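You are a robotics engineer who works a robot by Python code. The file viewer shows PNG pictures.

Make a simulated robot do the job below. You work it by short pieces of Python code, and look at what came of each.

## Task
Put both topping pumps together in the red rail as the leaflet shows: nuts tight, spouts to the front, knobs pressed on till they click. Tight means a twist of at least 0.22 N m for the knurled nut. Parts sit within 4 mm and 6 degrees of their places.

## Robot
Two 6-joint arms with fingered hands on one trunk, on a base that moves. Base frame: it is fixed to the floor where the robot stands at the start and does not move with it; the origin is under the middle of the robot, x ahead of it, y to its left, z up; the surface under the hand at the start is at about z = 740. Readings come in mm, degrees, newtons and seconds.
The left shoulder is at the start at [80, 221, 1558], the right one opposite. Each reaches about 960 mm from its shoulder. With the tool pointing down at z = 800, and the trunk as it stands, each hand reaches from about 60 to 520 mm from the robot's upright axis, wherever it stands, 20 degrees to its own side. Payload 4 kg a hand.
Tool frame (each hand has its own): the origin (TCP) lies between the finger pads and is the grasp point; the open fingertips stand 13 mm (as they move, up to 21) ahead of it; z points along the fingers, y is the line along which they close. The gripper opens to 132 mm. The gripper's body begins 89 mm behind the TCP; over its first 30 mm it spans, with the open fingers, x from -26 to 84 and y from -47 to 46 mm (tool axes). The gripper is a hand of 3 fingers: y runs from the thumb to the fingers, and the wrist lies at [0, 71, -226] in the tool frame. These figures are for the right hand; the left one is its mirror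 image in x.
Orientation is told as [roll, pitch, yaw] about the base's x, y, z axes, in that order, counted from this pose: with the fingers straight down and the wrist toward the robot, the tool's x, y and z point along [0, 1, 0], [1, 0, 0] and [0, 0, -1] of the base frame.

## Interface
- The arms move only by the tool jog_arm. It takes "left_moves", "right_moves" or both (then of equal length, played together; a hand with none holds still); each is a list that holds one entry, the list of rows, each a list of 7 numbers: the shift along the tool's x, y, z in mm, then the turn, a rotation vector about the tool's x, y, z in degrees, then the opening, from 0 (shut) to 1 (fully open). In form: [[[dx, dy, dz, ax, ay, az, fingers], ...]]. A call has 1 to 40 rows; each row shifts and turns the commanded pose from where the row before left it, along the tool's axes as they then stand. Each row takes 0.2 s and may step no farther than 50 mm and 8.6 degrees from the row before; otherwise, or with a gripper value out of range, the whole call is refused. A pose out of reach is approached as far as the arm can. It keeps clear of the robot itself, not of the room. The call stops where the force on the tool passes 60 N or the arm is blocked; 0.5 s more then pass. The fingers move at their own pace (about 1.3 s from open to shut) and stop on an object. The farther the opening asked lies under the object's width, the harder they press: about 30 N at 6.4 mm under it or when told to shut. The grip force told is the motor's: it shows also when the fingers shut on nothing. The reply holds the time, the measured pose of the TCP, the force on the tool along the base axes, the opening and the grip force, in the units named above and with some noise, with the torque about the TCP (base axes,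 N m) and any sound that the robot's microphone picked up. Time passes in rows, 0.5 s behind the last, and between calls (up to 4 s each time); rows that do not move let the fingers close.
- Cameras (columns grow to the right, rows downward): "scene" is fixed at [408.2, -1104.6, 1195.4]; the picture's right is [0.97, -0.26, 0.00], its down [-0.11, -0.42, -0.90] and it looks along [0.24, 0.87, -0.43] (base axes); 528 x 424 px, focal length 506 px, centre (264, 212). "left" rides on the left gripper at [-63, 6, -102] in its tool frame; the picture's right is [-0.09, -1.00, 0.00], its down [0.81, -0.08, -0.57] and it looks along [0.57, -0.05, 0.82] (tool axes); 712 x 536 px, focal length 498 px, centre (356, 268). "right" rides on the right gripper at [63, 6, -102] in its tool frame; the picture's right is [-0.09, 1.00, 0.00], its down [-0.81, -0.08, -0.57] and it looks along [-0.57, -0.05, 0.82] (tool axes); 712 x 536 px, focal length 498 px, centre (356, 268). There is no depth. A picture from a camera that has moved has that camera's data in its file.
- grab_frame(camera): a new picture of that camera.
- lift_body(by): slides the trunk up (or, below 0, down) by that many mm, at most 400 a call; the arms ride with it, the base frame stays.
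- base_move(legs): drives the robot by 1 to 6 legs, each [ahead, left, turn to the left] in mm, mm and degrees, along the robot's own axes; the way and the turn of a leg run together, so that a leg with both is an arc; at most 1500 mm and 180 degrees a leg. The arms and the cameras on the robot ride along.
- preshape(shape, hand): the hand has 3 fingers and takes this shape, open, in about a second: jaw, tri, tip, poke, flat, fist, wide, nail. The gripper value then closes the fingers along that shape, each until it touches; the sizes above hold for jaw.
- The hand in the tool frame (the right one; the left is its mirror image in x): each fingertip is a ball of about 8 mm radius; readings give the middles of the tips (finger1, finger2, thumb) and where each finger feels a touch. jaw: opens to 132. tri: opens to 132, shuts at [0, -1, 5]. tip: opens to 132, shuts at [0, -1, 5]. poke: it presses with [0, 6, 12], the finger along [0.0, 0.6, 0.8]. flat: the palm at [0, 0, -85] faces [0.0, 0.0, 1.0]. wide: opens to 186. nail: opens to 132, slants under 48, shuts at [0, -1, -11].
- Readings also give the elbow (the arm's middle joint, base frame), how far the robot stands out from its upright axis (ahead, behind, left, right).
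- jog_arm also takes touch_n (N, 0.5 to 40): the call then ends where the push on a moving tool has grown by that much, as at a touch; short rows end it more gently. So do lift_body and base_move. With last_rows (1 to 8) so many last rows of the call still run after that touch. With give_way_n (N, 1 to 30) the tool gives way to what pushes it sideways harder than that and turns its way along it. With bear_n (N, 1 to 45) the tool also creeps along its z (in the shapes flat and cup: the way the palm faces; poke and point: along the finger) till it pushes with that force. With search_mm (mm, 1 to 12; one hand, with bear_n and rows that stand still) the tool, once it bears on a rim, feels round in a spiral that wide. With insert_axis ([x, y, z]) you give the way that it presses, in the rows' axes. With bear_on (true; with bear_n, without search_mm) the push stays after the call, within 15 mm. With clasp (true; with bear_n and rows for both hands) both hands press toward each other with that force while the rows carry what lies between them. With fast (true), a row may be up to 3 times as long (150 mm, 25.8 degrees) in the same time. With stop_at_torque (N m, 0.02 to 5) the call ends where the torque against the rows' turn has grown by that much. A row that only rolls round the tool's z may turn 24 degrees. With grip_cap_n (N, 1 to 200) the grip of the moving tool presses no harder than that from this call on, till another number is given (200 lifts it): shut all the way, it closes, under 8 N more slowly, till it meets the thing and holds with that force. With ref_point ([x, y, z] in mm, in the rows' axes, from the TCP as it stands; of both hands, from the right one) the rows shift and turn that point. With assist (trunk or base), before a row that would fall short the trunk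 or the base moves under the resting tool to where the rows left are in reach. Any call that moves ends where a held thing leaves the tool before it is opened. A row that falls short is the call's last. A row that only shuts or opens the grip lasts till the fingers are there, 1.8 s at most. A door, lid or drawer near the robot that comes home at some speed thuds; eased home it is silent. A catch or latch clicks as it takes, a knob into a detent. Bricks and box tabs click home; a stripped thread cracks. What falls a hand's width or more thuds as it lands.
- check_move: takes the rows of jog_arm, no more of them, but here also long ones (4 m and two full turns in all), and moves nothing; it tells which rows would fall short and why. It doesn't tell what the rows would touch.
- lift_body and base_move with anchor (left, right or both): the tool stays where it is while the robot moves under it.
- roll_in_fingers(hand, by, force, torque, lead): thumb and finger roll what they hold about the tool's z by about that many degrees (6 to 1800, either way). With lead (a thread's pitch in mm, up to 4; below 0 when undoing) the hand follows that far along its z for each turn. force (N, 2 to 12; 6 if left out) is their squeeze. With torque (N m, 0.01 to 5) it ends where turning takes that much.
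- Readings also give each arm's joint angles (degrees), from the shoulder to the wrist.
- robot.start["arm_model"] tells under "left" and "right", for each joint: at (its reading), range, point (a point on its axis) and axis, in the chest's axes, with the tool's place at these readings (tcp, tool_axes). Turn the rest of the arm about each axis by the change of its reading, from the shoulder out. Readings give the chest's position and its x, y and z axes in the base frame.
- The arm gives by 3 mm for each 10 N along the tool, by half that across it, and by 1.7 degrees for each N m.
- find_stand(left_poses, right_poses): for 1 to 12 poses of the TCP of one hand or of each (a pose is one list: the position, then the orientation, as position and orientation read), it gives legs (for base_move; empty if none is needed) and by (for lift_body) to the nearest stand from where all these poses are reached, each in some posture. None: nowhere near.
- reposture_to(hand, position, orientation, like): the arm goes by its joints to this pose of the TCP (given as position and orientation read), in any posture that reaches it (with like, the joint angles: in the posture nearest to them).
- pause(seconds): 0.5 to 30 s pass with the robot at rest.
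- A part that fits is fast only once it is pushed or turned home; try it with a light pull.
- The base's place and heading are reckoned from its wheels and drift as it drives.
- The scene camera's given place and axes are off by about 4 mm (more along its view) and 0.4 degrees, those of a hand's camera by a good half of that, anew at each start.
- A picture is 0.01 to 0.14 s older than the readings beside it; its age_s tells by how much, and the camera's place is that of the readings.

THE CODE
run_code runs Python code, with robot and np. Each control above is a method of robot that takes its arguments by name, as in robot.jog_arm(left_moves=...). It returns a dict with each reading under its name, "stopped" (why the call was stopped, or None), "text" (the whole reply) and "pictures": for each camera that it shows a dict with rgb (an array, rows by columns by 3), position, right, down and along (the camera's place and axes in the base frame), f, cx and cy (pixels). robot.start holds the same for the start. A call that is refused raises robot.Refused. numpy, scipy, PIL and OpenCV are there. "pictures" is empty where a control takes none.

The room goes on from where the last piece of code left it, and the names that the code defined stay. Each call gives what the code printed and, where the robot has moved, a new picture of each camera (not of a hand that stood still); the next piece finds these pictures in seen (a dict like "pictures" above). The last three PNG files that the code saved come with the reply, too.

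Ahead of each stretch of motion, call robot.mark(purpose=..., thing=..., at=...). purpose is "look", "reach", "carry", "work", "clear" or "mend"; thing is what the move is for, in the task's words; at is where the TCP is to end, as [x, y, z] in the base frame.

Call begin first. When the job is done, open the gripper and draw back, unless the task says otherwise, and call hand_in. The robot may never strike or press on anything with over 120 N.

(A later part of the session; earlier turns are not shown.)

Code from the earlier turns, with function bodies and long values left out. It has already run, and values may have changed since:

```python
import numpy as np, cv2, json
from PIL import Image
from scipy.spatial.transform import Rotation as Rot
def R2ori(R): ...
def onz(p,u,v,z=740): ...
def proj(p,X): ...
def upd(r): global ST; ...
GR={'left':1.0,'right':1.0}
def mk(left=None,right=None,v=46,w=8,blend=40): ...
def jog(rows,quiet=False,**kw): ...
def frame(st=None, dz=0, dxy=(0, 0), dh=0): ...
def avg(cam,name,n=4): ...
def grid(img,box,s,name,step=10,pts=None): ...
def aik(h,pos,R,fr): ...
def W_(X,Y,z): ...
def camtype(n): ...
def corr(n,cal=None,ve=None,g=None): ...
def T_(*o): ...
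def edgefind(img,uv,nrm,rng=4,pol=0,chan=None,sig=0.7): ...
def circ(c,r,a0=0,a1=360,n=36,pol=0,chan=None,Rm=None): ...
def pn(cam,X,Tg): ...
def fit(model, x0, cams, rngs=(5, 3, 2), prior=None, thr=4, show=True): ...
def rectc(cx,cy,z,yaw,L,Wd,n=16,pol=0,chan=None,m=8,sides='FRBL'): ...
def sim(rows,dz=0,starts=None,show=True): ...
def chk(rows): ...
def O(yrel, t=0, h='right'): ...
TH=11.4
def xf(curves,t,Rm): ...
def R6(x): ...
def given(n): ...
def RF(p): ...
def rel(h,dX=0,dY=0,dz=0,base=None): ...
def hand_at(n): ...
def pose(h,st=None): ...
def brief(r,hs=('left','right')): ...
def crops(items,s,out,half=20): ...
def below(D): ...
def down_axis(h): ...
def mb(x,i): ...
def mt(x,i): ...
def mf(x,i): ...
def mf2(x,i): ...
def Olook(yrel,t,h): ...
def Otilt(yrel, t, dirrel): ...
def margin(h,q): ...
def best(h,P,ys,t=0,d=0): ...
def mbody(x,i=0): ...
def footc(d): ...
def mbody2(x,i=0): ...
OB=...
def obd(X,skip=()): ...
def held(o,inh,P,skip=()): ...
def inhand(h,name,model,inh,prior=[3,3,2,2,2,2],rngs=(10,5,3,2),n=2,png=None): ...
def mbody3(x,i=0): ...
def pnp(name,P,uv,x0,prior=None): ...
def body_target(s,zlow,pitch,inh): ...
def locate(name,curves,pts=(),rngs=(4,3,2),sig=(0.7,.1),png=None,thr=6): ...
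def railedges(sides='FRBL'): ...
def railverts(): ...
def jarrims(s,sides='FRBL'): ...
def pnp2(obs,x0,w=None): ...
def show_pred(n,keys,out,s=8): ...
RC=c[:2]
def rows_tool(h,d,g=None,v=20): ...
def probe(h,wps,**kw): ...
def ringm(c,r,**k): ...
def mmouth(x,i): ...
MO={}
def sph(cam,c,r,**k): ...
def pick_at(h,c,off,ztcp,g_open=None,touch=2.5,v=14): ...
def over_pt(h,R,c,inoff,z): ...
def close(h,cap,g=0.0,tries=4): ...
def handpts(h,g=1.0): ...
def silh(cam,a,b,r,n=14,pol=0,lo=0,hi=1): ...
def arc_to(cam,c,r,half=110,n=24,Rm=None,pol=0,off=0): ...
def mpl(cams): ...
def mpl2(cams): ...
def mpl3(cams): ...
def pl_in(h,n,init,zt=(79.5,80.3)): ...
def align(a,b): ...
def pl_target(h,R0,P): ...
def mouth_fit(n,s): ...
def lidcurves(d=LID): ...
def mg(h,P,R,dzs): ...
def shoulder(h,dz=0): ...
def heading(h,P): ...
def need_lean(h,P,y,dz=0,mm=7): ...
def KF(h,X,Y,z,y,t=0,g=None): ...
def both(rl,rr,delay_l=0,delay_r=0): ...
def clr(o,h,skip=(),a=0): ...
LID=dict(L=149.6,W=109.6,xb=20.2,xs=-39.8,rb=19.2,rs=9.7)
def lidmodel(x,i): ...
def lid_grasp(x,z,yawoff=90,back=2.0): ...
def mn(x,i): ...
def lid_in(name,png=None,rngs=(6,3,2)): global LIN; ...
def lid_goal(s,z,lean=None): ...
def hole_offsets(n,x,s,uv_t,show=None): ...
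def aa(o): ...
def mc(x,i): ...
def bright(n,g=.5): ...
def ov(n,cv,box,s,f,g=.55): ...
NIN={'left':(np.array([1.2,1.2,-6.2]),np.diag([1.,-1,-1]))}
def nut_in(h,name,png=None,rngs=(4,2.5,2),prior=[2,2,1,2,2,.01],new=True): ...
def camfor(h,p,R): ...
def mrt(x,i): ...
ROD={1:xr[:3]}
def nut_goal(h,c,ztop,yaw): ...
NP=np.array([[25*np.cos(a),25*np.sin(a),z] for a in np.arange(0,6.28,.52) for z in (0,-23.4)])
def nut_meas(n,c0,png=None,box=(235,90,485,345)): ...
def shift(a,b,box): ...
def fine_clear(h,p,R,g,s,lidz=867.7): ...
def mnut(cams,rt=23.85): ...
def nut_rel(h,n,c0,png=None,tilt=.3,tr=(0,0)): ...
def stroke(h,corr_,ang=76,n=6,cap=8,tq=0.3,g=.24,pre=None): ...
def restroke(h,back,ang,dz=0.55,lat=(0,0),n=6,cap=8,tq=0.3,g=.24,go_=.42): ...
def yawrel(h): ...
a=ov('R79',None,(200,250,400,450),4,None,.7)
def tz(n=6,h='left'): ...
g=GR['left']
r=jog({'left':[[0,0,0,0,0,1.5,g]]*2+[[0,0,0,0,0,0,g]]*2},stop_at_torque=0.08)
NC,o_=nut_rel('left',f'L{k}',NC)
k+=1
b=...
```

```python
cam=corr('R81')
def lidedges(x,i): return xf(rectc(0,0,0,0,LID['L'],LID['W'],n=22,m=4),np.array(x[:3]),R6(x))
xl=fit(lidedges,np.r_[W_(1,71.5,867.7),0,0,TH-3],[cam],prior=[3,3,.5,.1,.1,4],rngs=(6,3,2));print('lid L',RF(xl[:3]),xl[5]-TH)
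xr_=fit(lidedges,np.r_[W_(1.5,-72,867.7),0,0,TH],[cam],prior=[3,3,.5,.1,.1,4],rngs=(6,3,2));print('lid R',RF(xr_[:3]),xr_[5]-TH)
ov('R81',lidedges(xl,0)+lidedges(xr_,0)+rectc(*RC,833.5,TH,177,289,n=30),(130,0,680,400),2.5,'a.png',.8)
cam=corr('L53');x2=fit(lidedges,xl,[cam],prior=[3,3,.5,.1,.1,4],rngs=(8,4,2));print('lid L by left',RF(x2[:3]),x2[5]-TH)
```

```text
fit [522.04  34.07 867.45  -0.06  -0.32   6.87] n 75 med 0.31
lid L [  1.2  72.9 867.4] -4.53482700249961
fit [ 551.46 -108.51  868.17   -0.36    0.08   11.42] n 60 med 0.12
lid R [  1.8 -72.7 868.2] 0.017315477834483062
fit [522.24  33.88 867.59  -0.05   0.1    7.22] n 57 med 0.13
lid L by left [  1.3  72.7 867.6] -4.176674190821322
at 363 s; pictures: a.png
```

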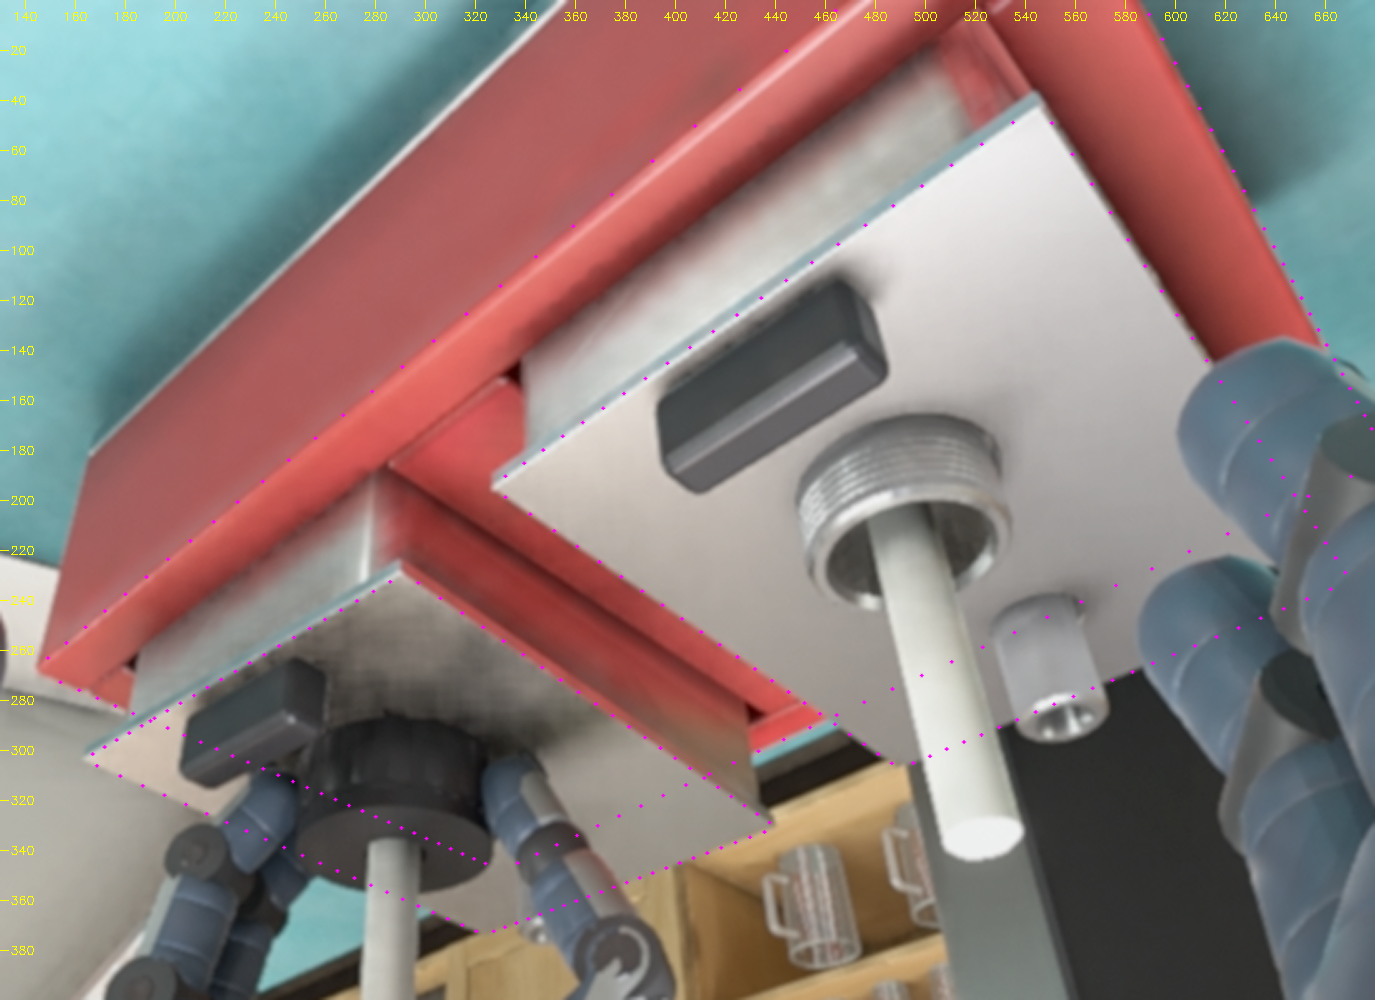

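```python
r=jog({'left':[[0,0,0,0,0,-1.5,g]]*4+[[0,0,0,0,0,0,g]]*2},stop_at_torque=0.5)
def lid_pose(n,x0,s=1):
    x=fit(lidedges,x0,[corr(n)],prior=[3,3,.5,.1,.1,4],rngs=(8,4,2),show=False);print(n,'lid',RF(x[:3]),round(x[5]-TH,2));return x
avg('right','R82',4);xl=lid_pose('R82',xl);print(shift('R81','R82',(262,292,315,335)),yawrel('left'))
```

```text
t 364.3 stopped: None
  left [542.6  37.  884.3] rail [ 21.9  71.7 884.3] [-0.1 -0.2 76.2] F [-1.3, -1.3, -0.4] T [0.05, -0.01, -0.08] w 42.2 gf 14.0 q [-10, -6, 103, 40, -101, 87]
  > left_touch: [[-8.3, 22.2, 5.1], [8.8, 22.7, 4.0], [0.1, -24.2, 4.5]]
R82 lid [  2.2  71.5 868. ] -4.3
(array([-2.1, -0.2]), 0.98) 64.76572636820123
at 365 s; pictures: scene, left
```

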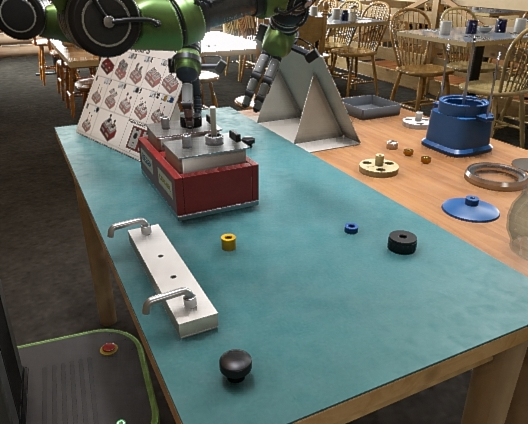

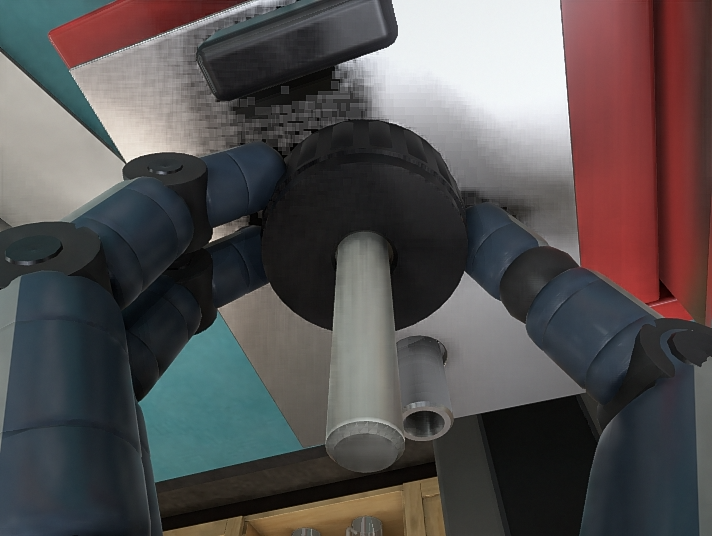

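```python
avg('left',f'L{k}',4);print(k);k+=1
from scipy.ndimage import map_coordinates
def knurl(n,c):
    cam=corr(n);v=cam['position']-c;a0=np.degrees(np.arctan2(v[1],v[0]));a=np.arange(a0-38,a0+38,.25);g=cam['rgb'].astype(float).mean(2);pr=0
    for z in (8,10,12,14,16):
        uv=proj(cam,c+np.c_[25*np.cos(np.radians(a)),25*np.sin(np.radians(a)),-z+0*a]);pr=pr+map_coordinates(g,[uv[:,1]-.5,uv[:,0]-.5],order=1)
    return a-TH,pr/5
def state(n,uvt,c0):
    cam=corr(n);c,_=nut_rel(camtype(n),n,c0);x=fit(lidedges,xl,[cam],prior=[3,3,.5,.1,.1,4],rngs=(8,4,2),show=False)
    xt=fit(lambda y,i:[circ(np.array(y[:3]),6.0,n=20,pol=1),arc_to(cam,np.array(y[:3]),8.1,180,24,pol=0)],onz(cam,*uvt,894.5),[cam],rngs=(5,3,2),thr=2,prior=[5,5,.3],show=False)
    d=c-xt;print('   lid yaw',round(x[5]-TH,2),'body yaw',round(np.degrees(np.arctan2(d[1],d[0]))-TH,2),'dist',round(np.hypot(*d[:2]),1),'hand',round((R2ori(hand_at(n)[1])[2]-TH),1));return knurl(n,c),xt
import matplotlib
```

```text
54
Traceback (most recent call last):
  File "code176", line 12, in <module>
    import matplotlib
ModuleNotFoundError: No module named 'matplotlib'
at 365 s; pictures: none, as the robot has not moved
```

```python
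ims=[grid(bright(n,.55),(270,100,480,480),2.8,None,20) for n in ('L52','L53','L54')];Image.fromarray(np.concatenate(ims,1)).save('a.png')
```

```text
at 365 s; pictures: a.png
```

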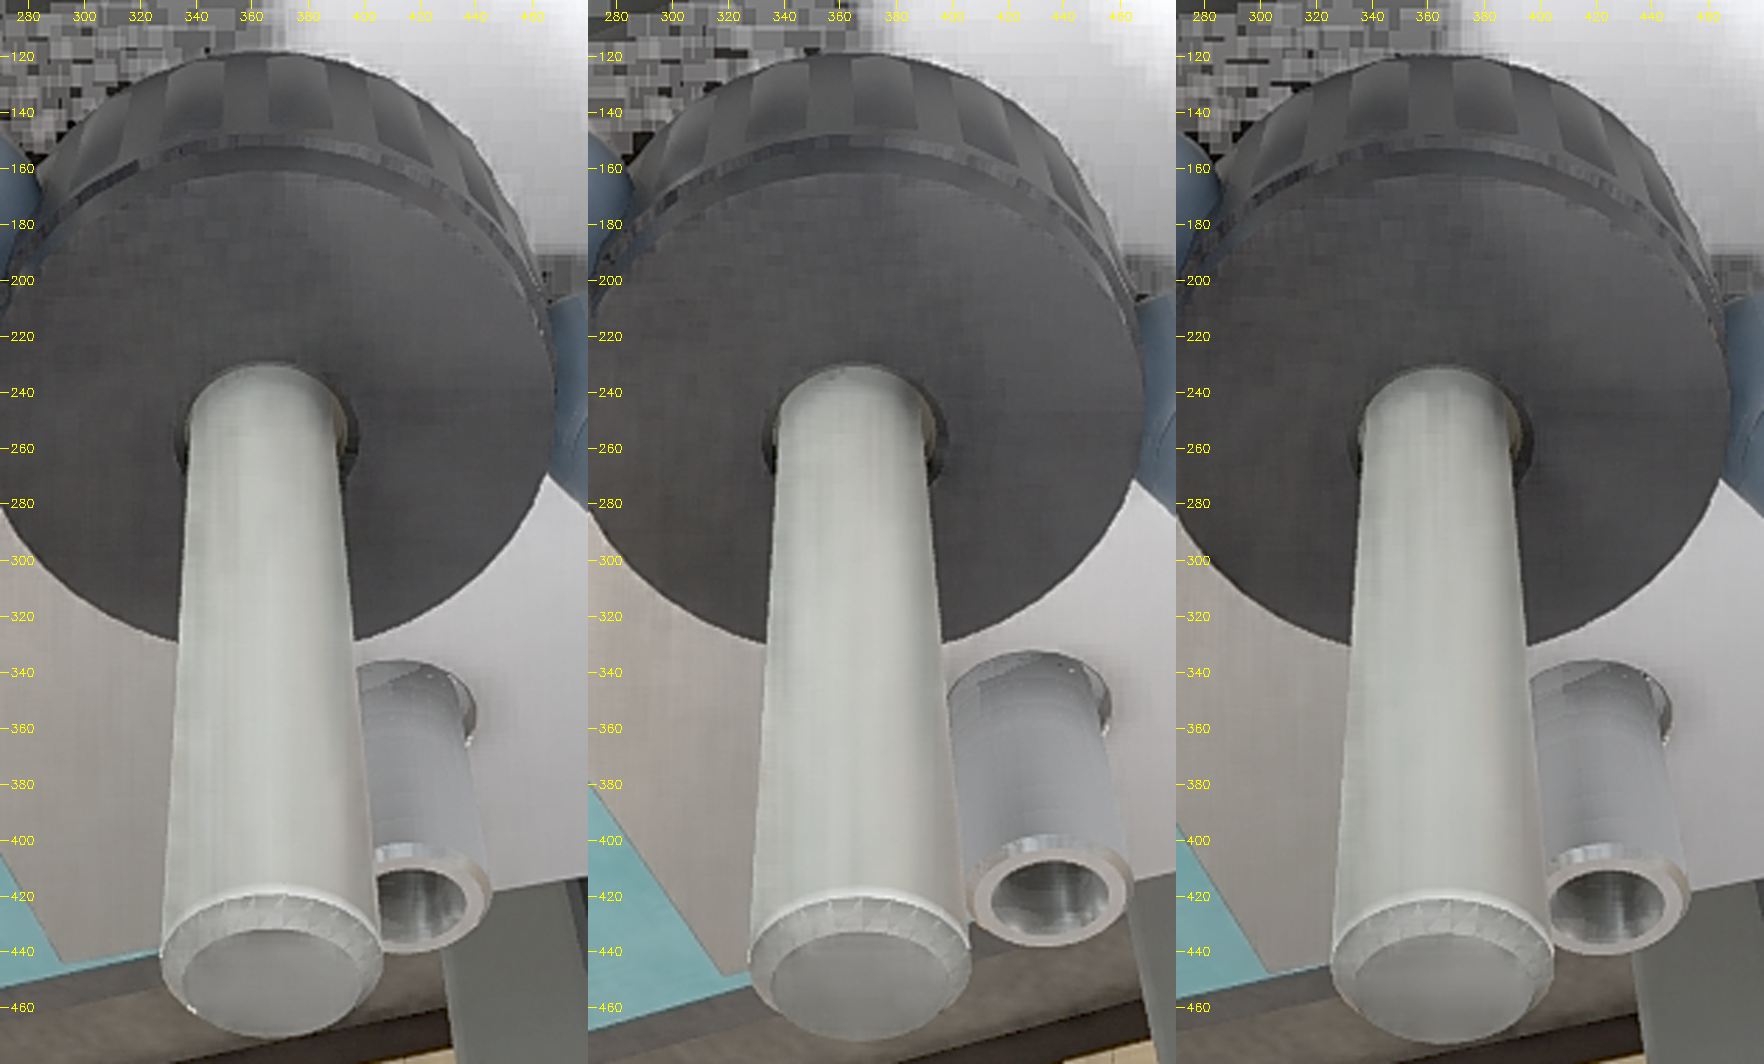

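```python
res={}
for n,uv in (('L52',(420,422)),('L53',(434,420)),('L54',(428,422))):
    (a,pr),xt=state(n,uv,NC);pr=pr-np.polyval(np.polyfit(a,pr,2),a)
    ph=np.angle((pr*np.hanning(len(a))*np.exp(1j*np.radians(a)*18)).sum());print('   knurl phase (deg of nut)',round(np.degrees(ph)/18,2))
```

```text
L52 nut [ 19.9  72.4 891. ] [ 0.2 -0.5] in tool [ 1.1 -0.  -6.7] [322, 442, 443]
   lid yaw -4.0 body yaw -4.35 dist 62.3 hand 65.5
   knurl phase (deg of nut) 5.06
L53 nut [ 20.4  71.5 891.7] [0.3 0.5] in tool [ 0.9  0.  -7. ] [340, 442, 427]
   lid yaw -4.17 body yaw -4.41 dist 59.6 hand 59.9
   knurl phase (deg of nut) 0.5
L54 nut [ 21.1  72.2 891.4] [0.1 0.4] in tool [ 1.   0.2 -7.1] [388, 426, 210]
   lid yaw -2.46 body yaw -2.66 dist 59.8 hand 64.8
   knurl phase (deg of nut) 2.22
at 365 s; pictures: none, as the robot has not moved
```

```python
r=jog({'left':[[0,0,0,0,0,-1.1,g]]*2},stop_at_torque=0.1)
avg('left',f'L{k}',4);(a,pr),xt=state(f'L{k}',(425,422),NC);k+=1;pr=pr-np.polyval(np.polyfit(a,pr,2),a)
ph=np.angle((pr*np.hanning(len(a))*np.exp(1j*np.radians(a)*18)).sum());print('   knurl phase (deg of nut)',round(np.degrees(ph)/18,2),'tube',RF(xt))
```

```text
t 366.0 stopped: None
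  left [542.   38.1 884.7] rail [ 21.5  72.9 884.7] [ 0.1 -0.3 78.5] F [0.1, 0.3, 0.9] T [0.03, 0.0, -0.09] w 41.9 gf 14.0 q [-10, -6, 103, 40, -100, 88]
  > left_touch: [[-8.9, 23.1, 5.4], [8.4, 23.7, 4.5], [0.3, -24.3, 3.7]]
L55 nut [ 20.8  73.6 891.8] [0.4 0.4] in tool [ 1.   0.4 -7.1] [207, 443, 293]
   lid yaw -1.23 body yaw -0.58 dist 59.5 hand 67.1
   knurl phase (deg of nut) 4.49 tube [-38.7  74.2 894.4]
at 366 s; pictures: scene
```

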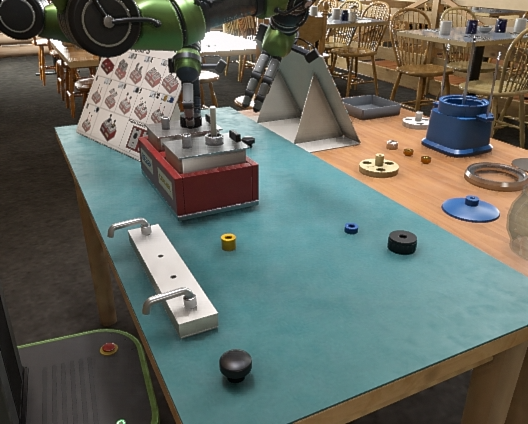

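```python
OB['rodL']=(10,34,60,84,946)
NR=W_(240,-419,763.4);dzs=list(range(-40,-101,-10));print(dzs)
for y in (-150,-165,-180): print(y,mg('right',np.r_[NR[:2],757],O(y),dzs))
for dz in (0,40,70): print(dz,[(y,round(margin('right',aik('right',np.r_[MO[-1][:2],887],O(y),frame(dz=dz))))) for y in (-55,-65,-134,-145)],round(margin('right',aik('right',np.r_[MO[-1][:2],975],O(-66),frame(dz=dz)))))
g0=GR['left'];GR['left']=.42
rl=mk(left=[(rel('left',dz=40),None),(rel('left',dz=84),O(70)),(W_(-130,125,975),O(90))],v=32,blend=[15,14]);GR['left']=g0
rl={'left':[[0,0,0,0,0,0,.42]]+rl['left']}
rr=mk(right=[(W_(190,-220,940),O(-148),.7),(np.r_[NR[:2],858],O(-170),.55)],v=40,blend=80)
rows=both(rl,rr);o=sim(rows);print([obd(x[3]) for x in o['right']]);print([obd(x[3]) for x in o['left']]);chk(rows)
for dz in (-72,70):
    oo=sim({'left':[[0,0,0,0,0,0,.42]]},starts={'left':(W_(-130,125,975+dz),O(90))},dz=dz);print(obd(oo['left'][0][3]))
```

```text
[-40, -50, -60, -70, -80, -90, -100]
-150 [None, -9, -2, 2, 6, 9, 12]
-165 [-4, 0, 5, 9, 12, 15, 18]
-180 [1, 5, 9, 13, 16, 18, 21]
0 [(-55, 5), (-65, 11), (-134, 26), (-145, 11)] 1
40 [(-55, 10), (-65, 16), (-134, 29), (-145, 13)] 6
70 [(-55, 15), (-65, 20), (-134, 31), (-145, 15)] 9
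left margin [15, 13, 10, 7, 7, 9, 12, 14, 10, 8, 7, 7] jump 6 leaflet 75 end q [ -8. -35. 139.  39. -92. 108.]
right margin [29, 30, 30, 31, 31, 32, 33, 34, 35, 28, 22, 19] jump 7 leaflet 269 end q [ 19.  28.  55.  28. -51. 134.]
arm-arm 105
[('rodR', 58), ('jarR', 79), ('jarR', 90), ('jarR', 108), ('jarR', 130), ('rail', 151), ('blue', 149), ('nutR', 134), ('nutR', 112), ('nutR', 96), ('nutR', 86), ('nutR', 82)]
[('bodyL', -4), ('bodyL', -4), ('bodyL', 11), ('rodL', 11), ('rodL', 20), ('rodL', 33), ('rodL', 55), ('bodyL', 69), ('bodyL', 83), ('bodyL', 94), ('bodyL', 100), ('bodyL', 100)]
12 rows: every row is in reach
left fingertips at the last pose, as now bent (base frame): [[389.0, 89.0, 968.0], [366.0, 85.0, 968.0], [389.0, 30.0, 970.0]]
right fingertips at the last pose, as now bent (base frame): [[795.0, -436.0, 852.0], [787.0, -414.0, 853.0], [917.0, -375.0, 854.0]]
left margin [7] jump 0 leaflet 128 end q [ -8. -35. 139.  39. -92. 108.]
arm-arm 219
('jarL', 54)
left margin [7] jump 0 leaflet 199 end q [ -8. -35. 139.  39. -92. 108.]
arm-arm 219
('bodyL', 156)
at 366 s; pictures: scene
```

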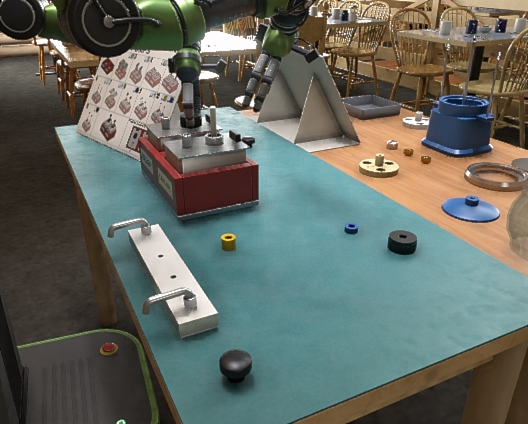

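```python
robot.mark(purpose='reach',thing='knurled nut',at=[float(v) for v in np.r_[NR[:2],757]])
r=jog(rows);avg('right','R83',4);avg('left',f'L{k}',3);k+=1
NR,o_=nut_rel('right','R83',NR,None);ov('R83',mnut([corr('R83')])(np.r_[NR,0,0,0],0),(270,20,440,190),5,'a.png')
```

```text
t 370.0 stopped: None
  left [382.3  60.  975.3] rail [-130.7  125.9  975.3] [  0.1   0.3 101.4] F [-0.3, -0.3, 0.1] T [0.02, 0.0, -0.02] w 55.3 gf 0.1 q [-6, -36, 139, 39, -92, 107]
  right [ 854.3 -400.   858.5] rail [ 241.1 -418.3  858.5] [  -0.2    0.2 -158.6] F [0.0, -0.3, 0.5] T [0.0, 0.03, -0.02] w 72.7 gf 0.0 q [19, 27, 55, 28, -51, 134]
R83 nut [ 241.4 -418.2  764.1] [0.7 0.2] in tool [ 0.3  0.1 94.4] [359, 360, 285]
at 370 s; pictures: scene, right, left, a.png
```

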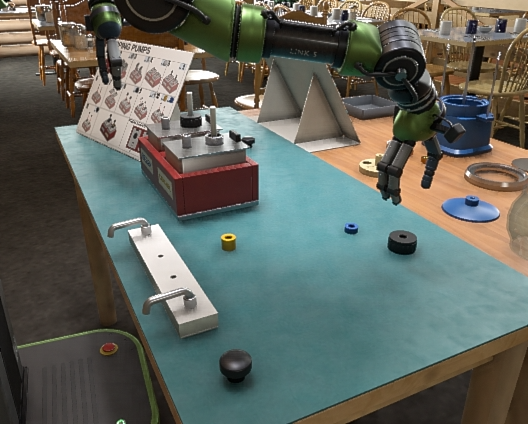

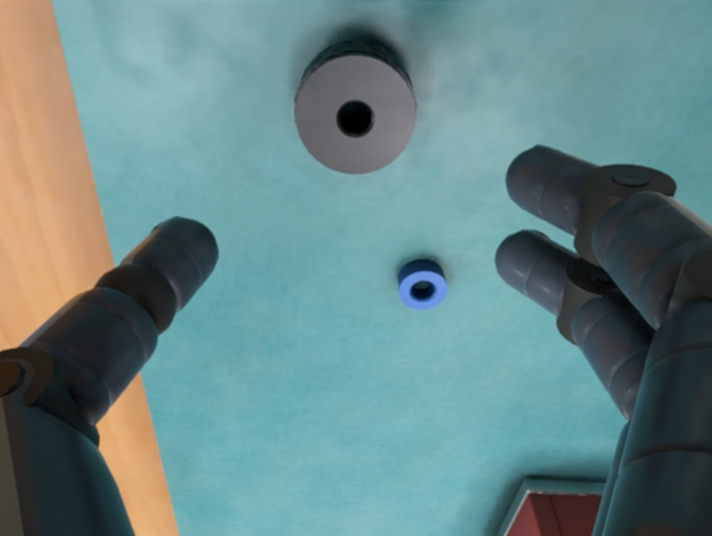

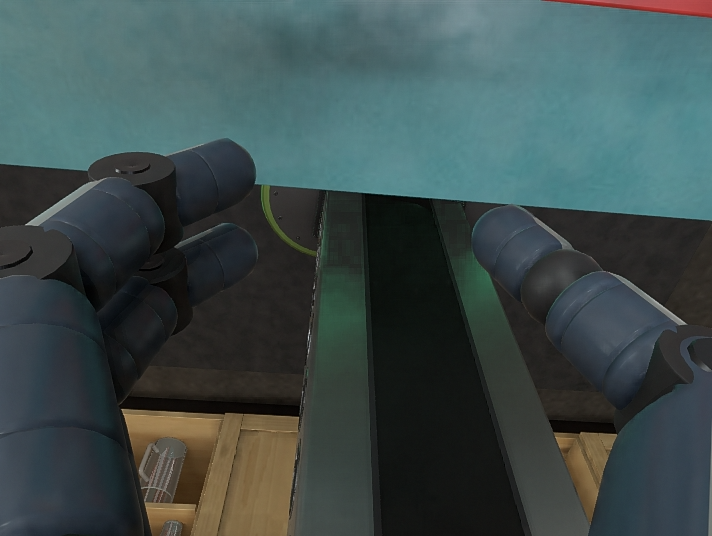

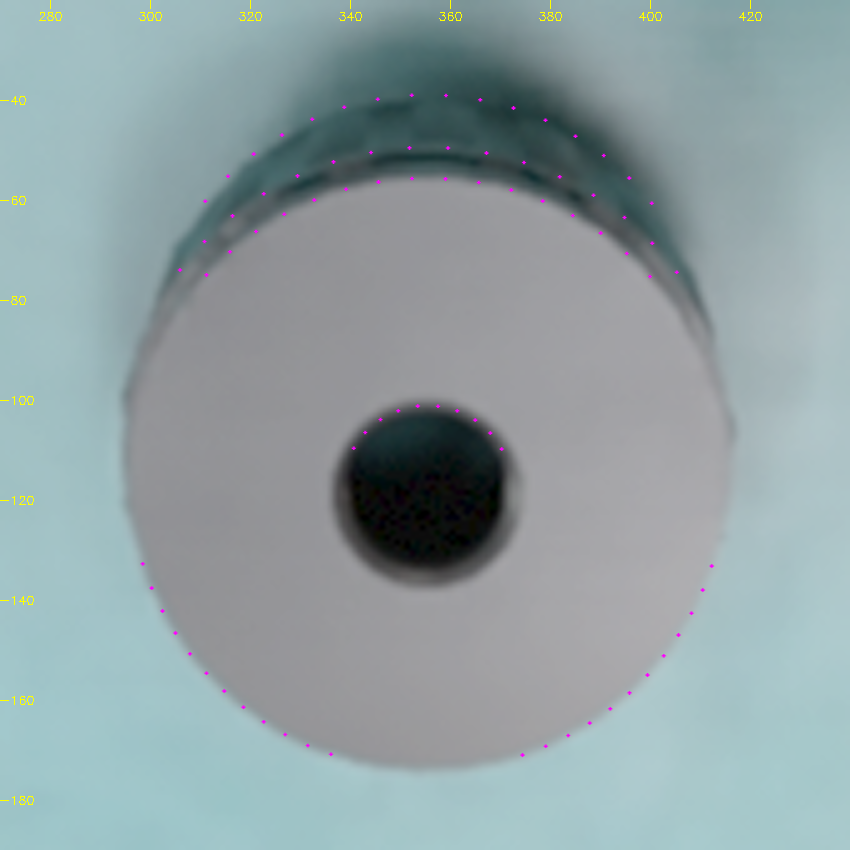

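```python
r=upd(robot.lift_body(by=-70));brief(r,['right'])
avg('right','R84',4);NR,o_=nut_rel('right','R84',NR,None)
p,R=pose('right');tg=NR-O(-170)@[0,1.0,-6.8]
rows=mk(right=[(tg,O(-170))],v=10);n=len(rows['right'])
for i,x_ in enumerate(rows['right']): x_[6]=.55 if i<n-1 else .47
rows['right']+=[[0,0,0,0,0,0,.22]]*2
if np.linalg.norm((tg-p)[:2])<4:
    r=jog(rows,grip_cap_n=14);print(r['right_fingertips'])
    NIN['right']=(np.array([0,1.0,-6.8]),np.diag([1.,-1,-1]));avg('right','R85',4);c,o_=nut_rel('right','R85',NR,'a.png',tilt=1)
```

```text
t 371.4 stopped: None
  right [ 854.3 -400.7  788.2] rail [ 241.  -419.   788.2] [  -0.3    0.1 -158.6] F [-0.6, 0.1, -0.1] T [0.0, 0.0, -0.01] w 72.7 gf 0.0 q [19, 28, 55, 28, -50, 134]
R84 nut [ 241.4 -418.7  762.7] [0.6 0.1] in tool [-0.1 -0.4 25.4] [240, 382, 382]
t 373.7 stopped: None
  right [ 853.8 -401.2  756.3] rail [ 240.4 -419.3  756.3] [  -0.1   -0.4 -158.6] F [0.0, -1.0, -0.4] T [-0.01, -0.02, 0.03] w 43.0 gf 14.1 q [18, 30, 46, 31, -45, 130]
  > right_touch: [[9.2, 24.9, 4.9], [-9.4, 25.1, 4.6], [0.0, -21.6, 3.8]]
[[12.5, 30.8, 5.0], [-12.5, 30.0, 4.8], [0.3, -27.5, 2.5]]
R85 nut [ 239.6 -418.1  763.7] [-3.3  4.2] in tool [-1.4  0.6 -7.5] [267, 192, 177]
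at 374 s; pictures: scene, right, left, a.png
```

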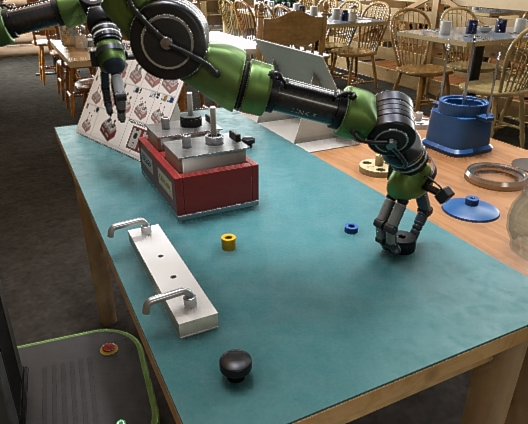

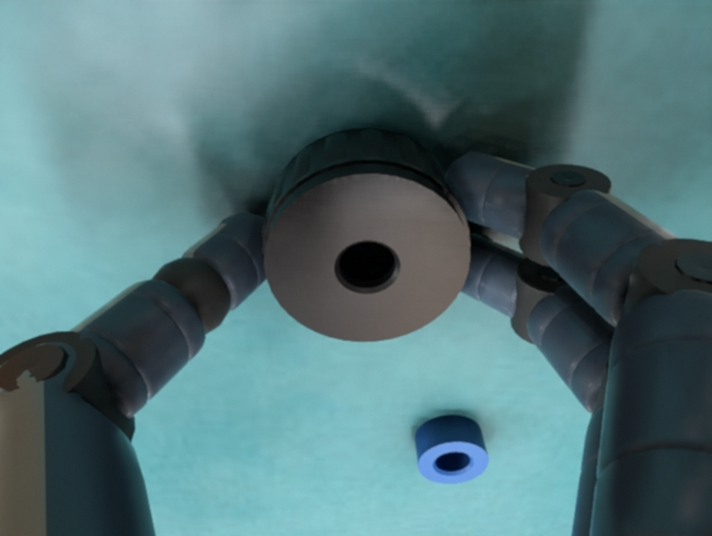

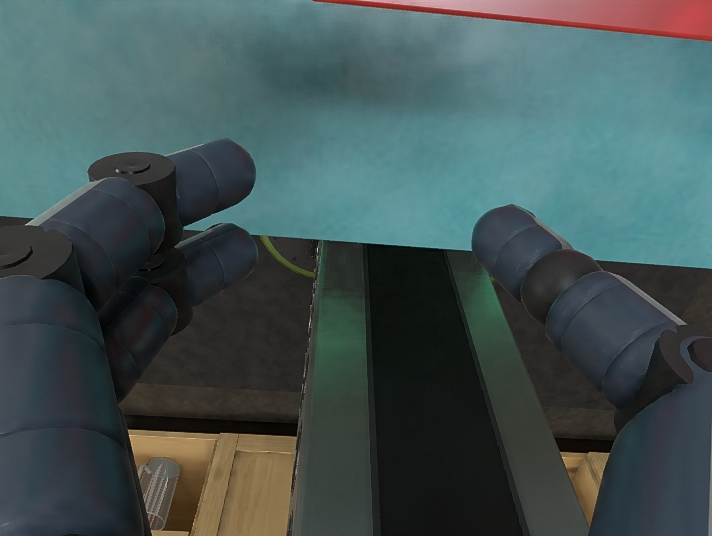

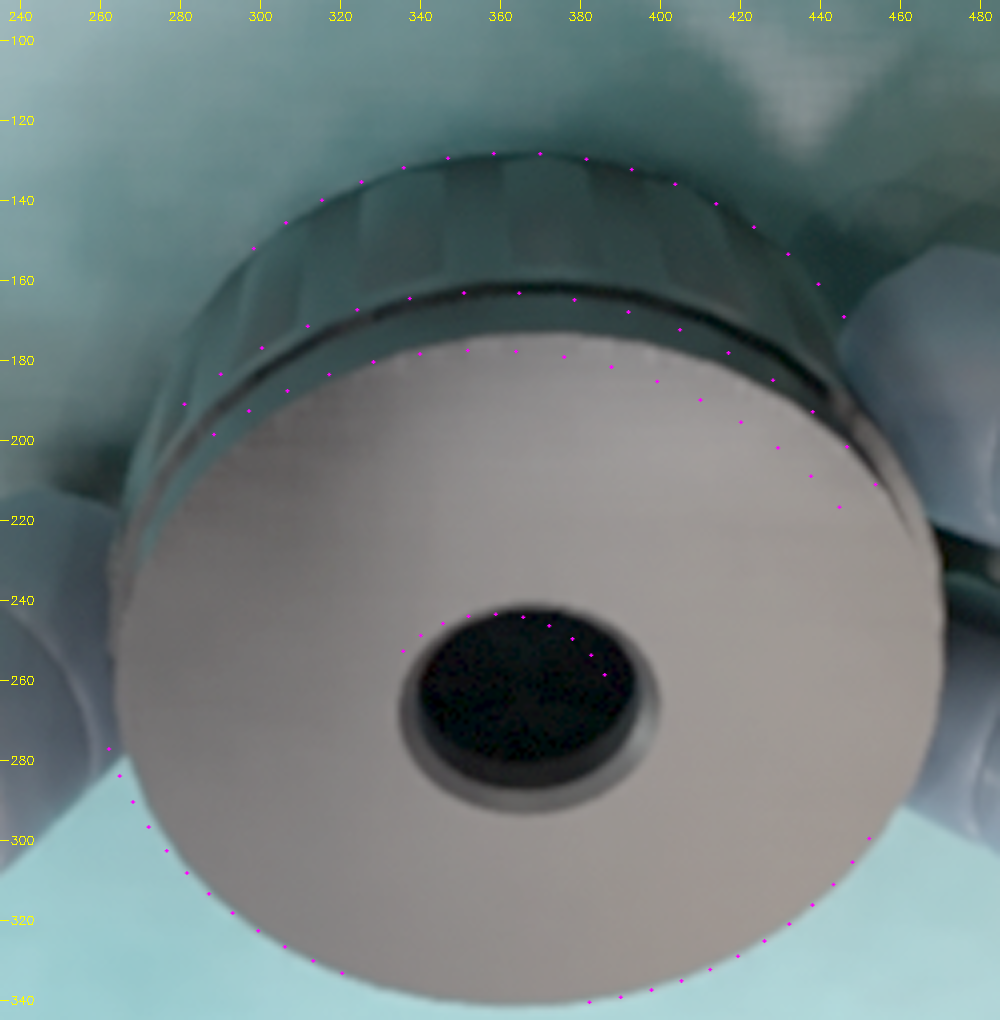

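```python
def nut_rel(h,n,c0,png=None,tilt=.3,tr=(0,0),span=(-2,0,2)):
    cam=corr(n);m=mnut([cam]);res=[];t,R=hand_at(n)
    for dx in span:
      for dy in span:
        x=fit(m,np.r_[c0+R[:,0]*dx+R[:,1]*dy,*tr,0],[cam],rngs=(5,3,2),prior=[3,3,4,tilt,tilt,.01],thr=2.0,show=False);sc=0
        for X,Tg,pol,ch in m(x,0):
            uv,nn=pn(cam,X,Tg);o_,s_=edgefind(cam['rgb'],uv,nn,1,pol,ch);sc+=np.sqrt(s_).sum()
        res.append((sc,x))
    x=max(res,key=lambda a:a[0])[1];o=R.T@(x[:3]-t);print(n,'nut',RF(x[:3]),x[3:5].round(1),'in tool',o,round(max(a[0] for a in res)))
    if png: ov(n,m(x,0),(235,90,485,345),4,png)
    global XN;XN=x
    return x[:3],o
c,o_=nut_rel('right','R85',NR)
robot.mark(purpose='carry',thing='knurled nut',at=[float(v) for v in np.r_[MO[-1][:2],892]])
r=upd(robot.lift_body(by=140));brief(r,['right']);print(r['trunk travel left (down, up)'])
NIN['right']=(o_,np.diag([1.,-1,-1]));x=nut_in('right','R86','a.png')
# right rod top from the pictures that showed it
print(RF(T_(('R81',(523,335)),('R64',(374,407)))[0]),RF(T_(('R77',(525,336)),('R64',(374,407)))[0]))
```

```text
R85 nut [ 237.8 -418.8  763.8] [ 0.  -0.8] in tool [-1.   2.5 -7.6] 387
t 376.2 stopped: None
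  right [ 854.7 -401.1  896.1] rail [ 241.2 -419.4  896.1] [  -0.    -0.3 -158.6] F [0.6, -0.5, -0.4] T [0.0, 0.01, -0.01] w 43.0 gf 14.4 q [18, 30, 46, 31, -45, 130]
  > right_touch: [[9.6, 25.4, 4.5], [-9.4, 24.3, 5.4], [0.6, -21.6, 3.7]]
[-809.0, 31.0]
fit [ 851.93 -400.88  903.46    0.08   -1.04    0.  ] n 86 med 0.14
nut in hand [-1.2  2.5 -7.3] axis [ -0.3   1.3 -57.3] at [ 238.6 -418.7  903.5] tilt [ 0.1 -1. ]
[ 21.5 -71.2 942.3] [ 22.  -70.9 942. ]
at 376 s; pictures: scene, right, left, a.png
```

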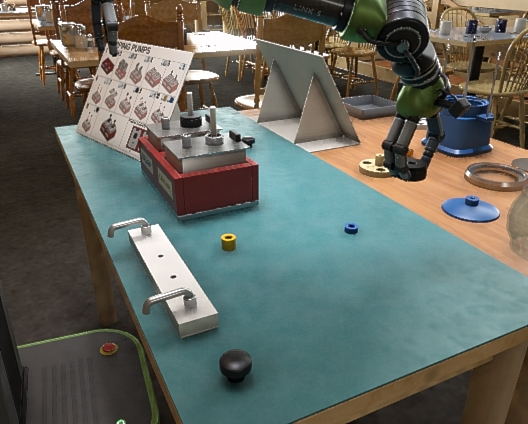

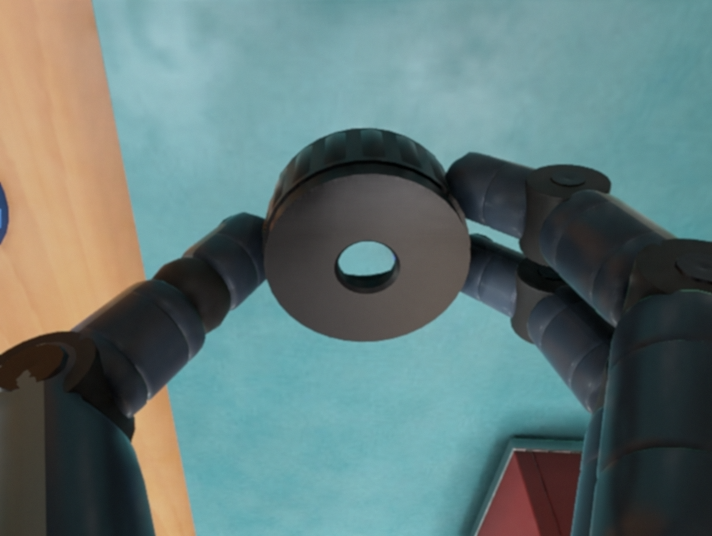

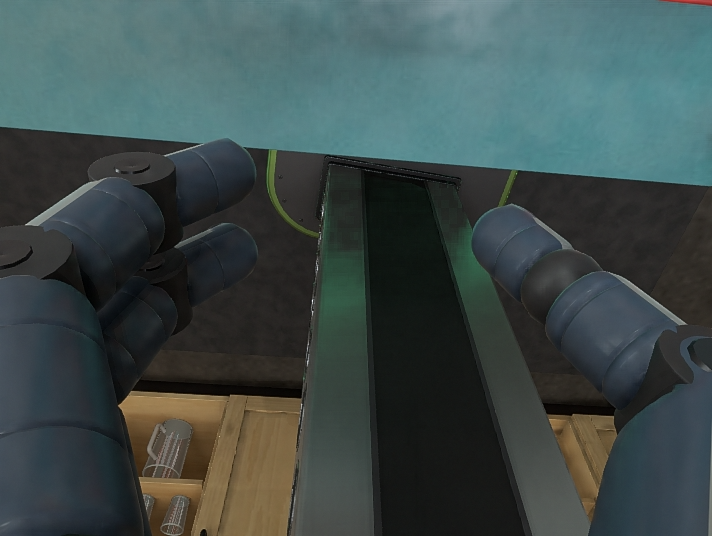

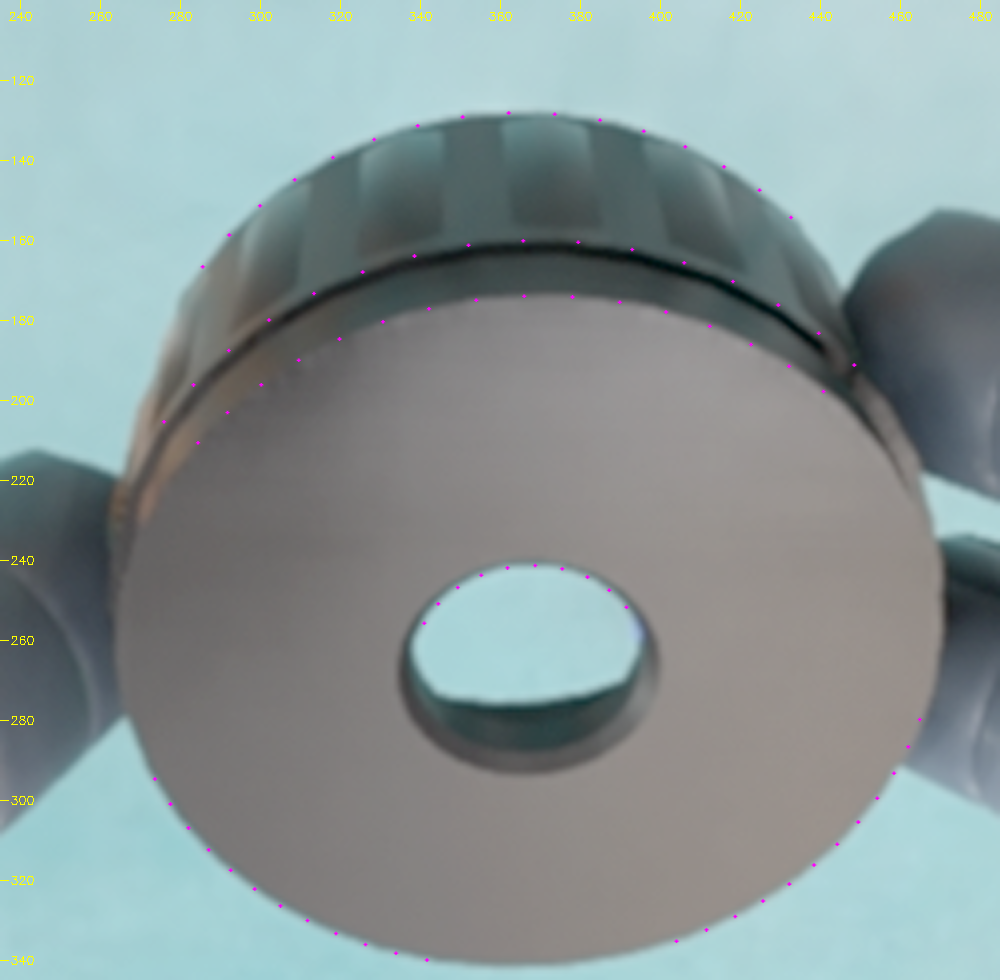

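```python
OB.pop('nutR',None);ROD[-1]=W_(21.8,-71.1,943.3)
p1,R1=nut_goal('right',ROD[-1],979,-67)
rr=mk(right=[(W_(130,-220,960),O(-112)),(W_(45,-100,976),O(-76)),(p1,R1)],v=36,w=7,blend=[80,30])
d=R1.T@np.array([0,0,-1.]);rr['right']+=[[*(d*k_),0,0,0,GR['right']] for k_ in (7,11,6)]
o=sim(rr);held(o['right'],NIN['right'],NP)
if chk(rr): r=jog(rr)
x=nut_in('right','R87')
ov('R87',[circ(ROD[-1],4.7,n=16)],(305,210,425,320),8,'a.png',.7)
```

```text
right margin [14, 20, 27, 32, 37, 41, 37, 33, 29, 25, 22, 19, 16, 14, 12, 11, 10, 11, 13, 14] jump 7 leaflet 229 end q [ -18.   -0.   97.   38. -101.   85.]
arm-arm 143
[('blue', 141), ('blue', 141), ('blue', 146), ('blue', 153), ('blue', 161), ('blue', 168), ('rail', 153), ('jarR', 134), ('jarR', 116), ('jarR', 100), ('jarR', 89), ('rodR', 69), ('rodR', 42), ('rodR', 19), ('rodR', 13), ('rodR', 12), ('rodR', 13), ('rodR', 9), ('rodR', 8), ('rodR', 8)]
20 rows: every row is in reach
right fingertips at the last pose, as now bent (base frame): [[596.0, -118.0, 940.0], [576.0, -132.0, 941.0], [553.0, -77.0, 941.0]]
t 381.0 stopped: None
  right [568.7 -99.1 945.4] rail [ 20.6 -66.9 945.4] [ -0.3  -1.6 -55.8] F [-0.4, -0.1, -0.3] T [0.01, -0.02, 0.05] w 41.9 gf 14.0 q [-18, 0, 96, 38, -100, 85]
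  > right_touch: [[9.5, 23.8, 5.0], [-9.7, 24.2, 4.9], [0.7, -23.2, 3.8]]
fit [ 568.7  -101.2   952.42   -0.68   -0.97    0.  ] n 79 med 0.15
nut in hand [-1.2  1.9 -7. ] axis [ -0.8   0.5 -57.3] at [ 20.2 -68.9 952.4] tilt [-0.7 -1. ]
at 381 s; pictures: scene, right, a.png
```

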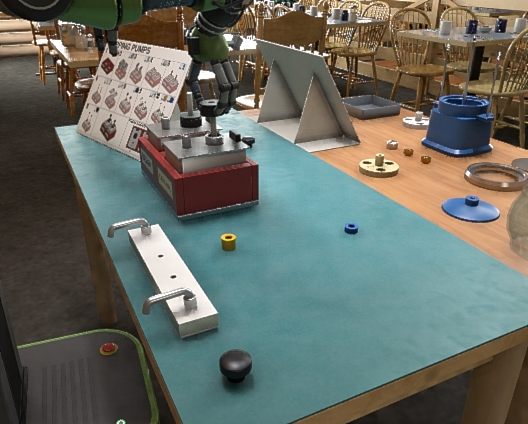

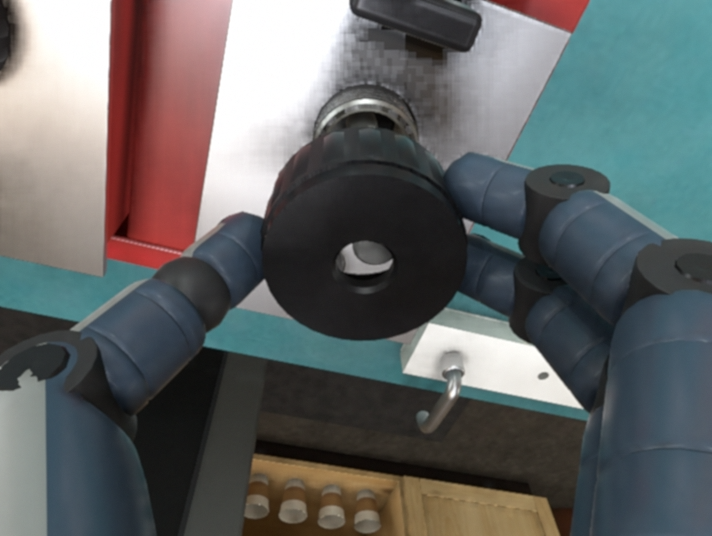

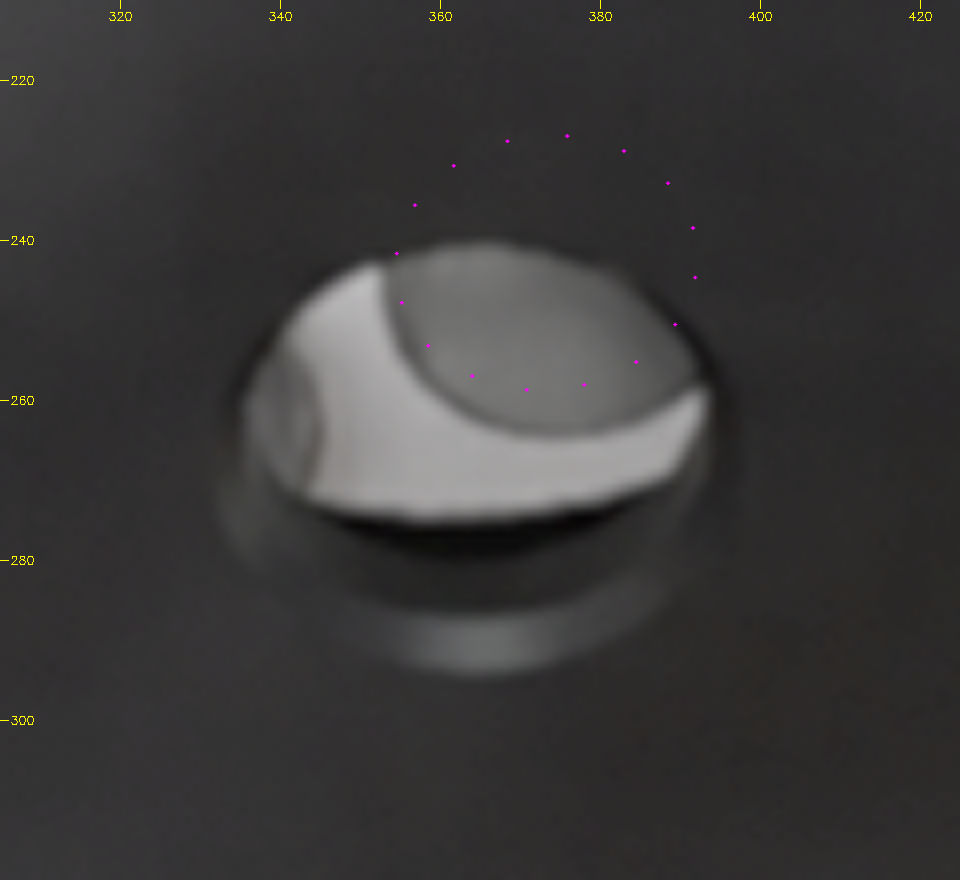

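```python
cam=corr('R87');xr=fit(lambda y,i:[arc_to(cam,np.r_[y[:2],944.5],5.3,75,16,off=180,pol=1)],onz(cam,375,245.5,944.5)[:2],[cam],rngs=(3,2),thr=2);print(RF(np.r_[xr,0]))
xm=fit(lambda y,i:[arc_to(cam,np.r_[y[:2],885.4],17.6,55,16,pol=-1),arc_to(cam,np.r_[y[:2],885.4],14.3,45,16,pol=1)],W_(22.5,-71.5,0)[:2],[cam],rngs=(5,3,2),thr=2);print(RF(np.r_[xm,0]))
R=align(O(-67)@NIN['right'][1][:,2],np.array([0,0,1.]));R=Rot.from_rotvec(Rot.from_matrix(R).as_rotvec()*.4).as_matrix()@O(-67)
pa=np.r_[xr,951.5]-R@NIN['right'][0];pb=np.r_[(xr+xm)/2,915]-R@NIN['right'][0];pc=np.r_[(xr+xm)/2,892]-R@NIN['right'][0]
rows=mk(right=[(pa,R),(pb,R),(pc,R)],v=5,blend=[1,3])
if np.linalg.norm(xr-xm)<2.5:
    r=jog(rows,touch_n=2.5);avg('right','R88',4);NC,o_=nut_rel('right','R88',pose('right')[0]+pose('right')[1]@NIN['right'][0],'a.png',tilt=1)
```

```text
fit [ 570.43 -103.73] n 14 med 0.16
[ 21.4 -71.8   0. ]
fit [ 571.17 -103.42] n 30 med 0.74
[ 22.2 -71.6   0. ]
t 384.5 stopped: stopped in row 15 (right hand): the force on the tool changed by as much as was asked; the commanded pose now lies on the row's line, as far along as the tool got
  right [ 570.1 -102.5  890.6] rail [ 21.3 -70.4 890.6] [ -0.4  -0.2 -55.5] F [-2.4, 1.3, -1.4] T [0.05, -0.03, -0.01] w 41.9 gf 13.9 q [-17, 1, 86, 39, -94, 78]
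  > right_touch: [[9.1, 23.9, 5.3], [-8.9, 23.4, 4.9], [0.0, -22.7, 3.8]]
R88 nut [ 21.  -71.9 897.6] [-0.3  0.3] in tool [-0.9  1.3 -7. ] 338
at 384 s; pictures: scene, right, a.png
```

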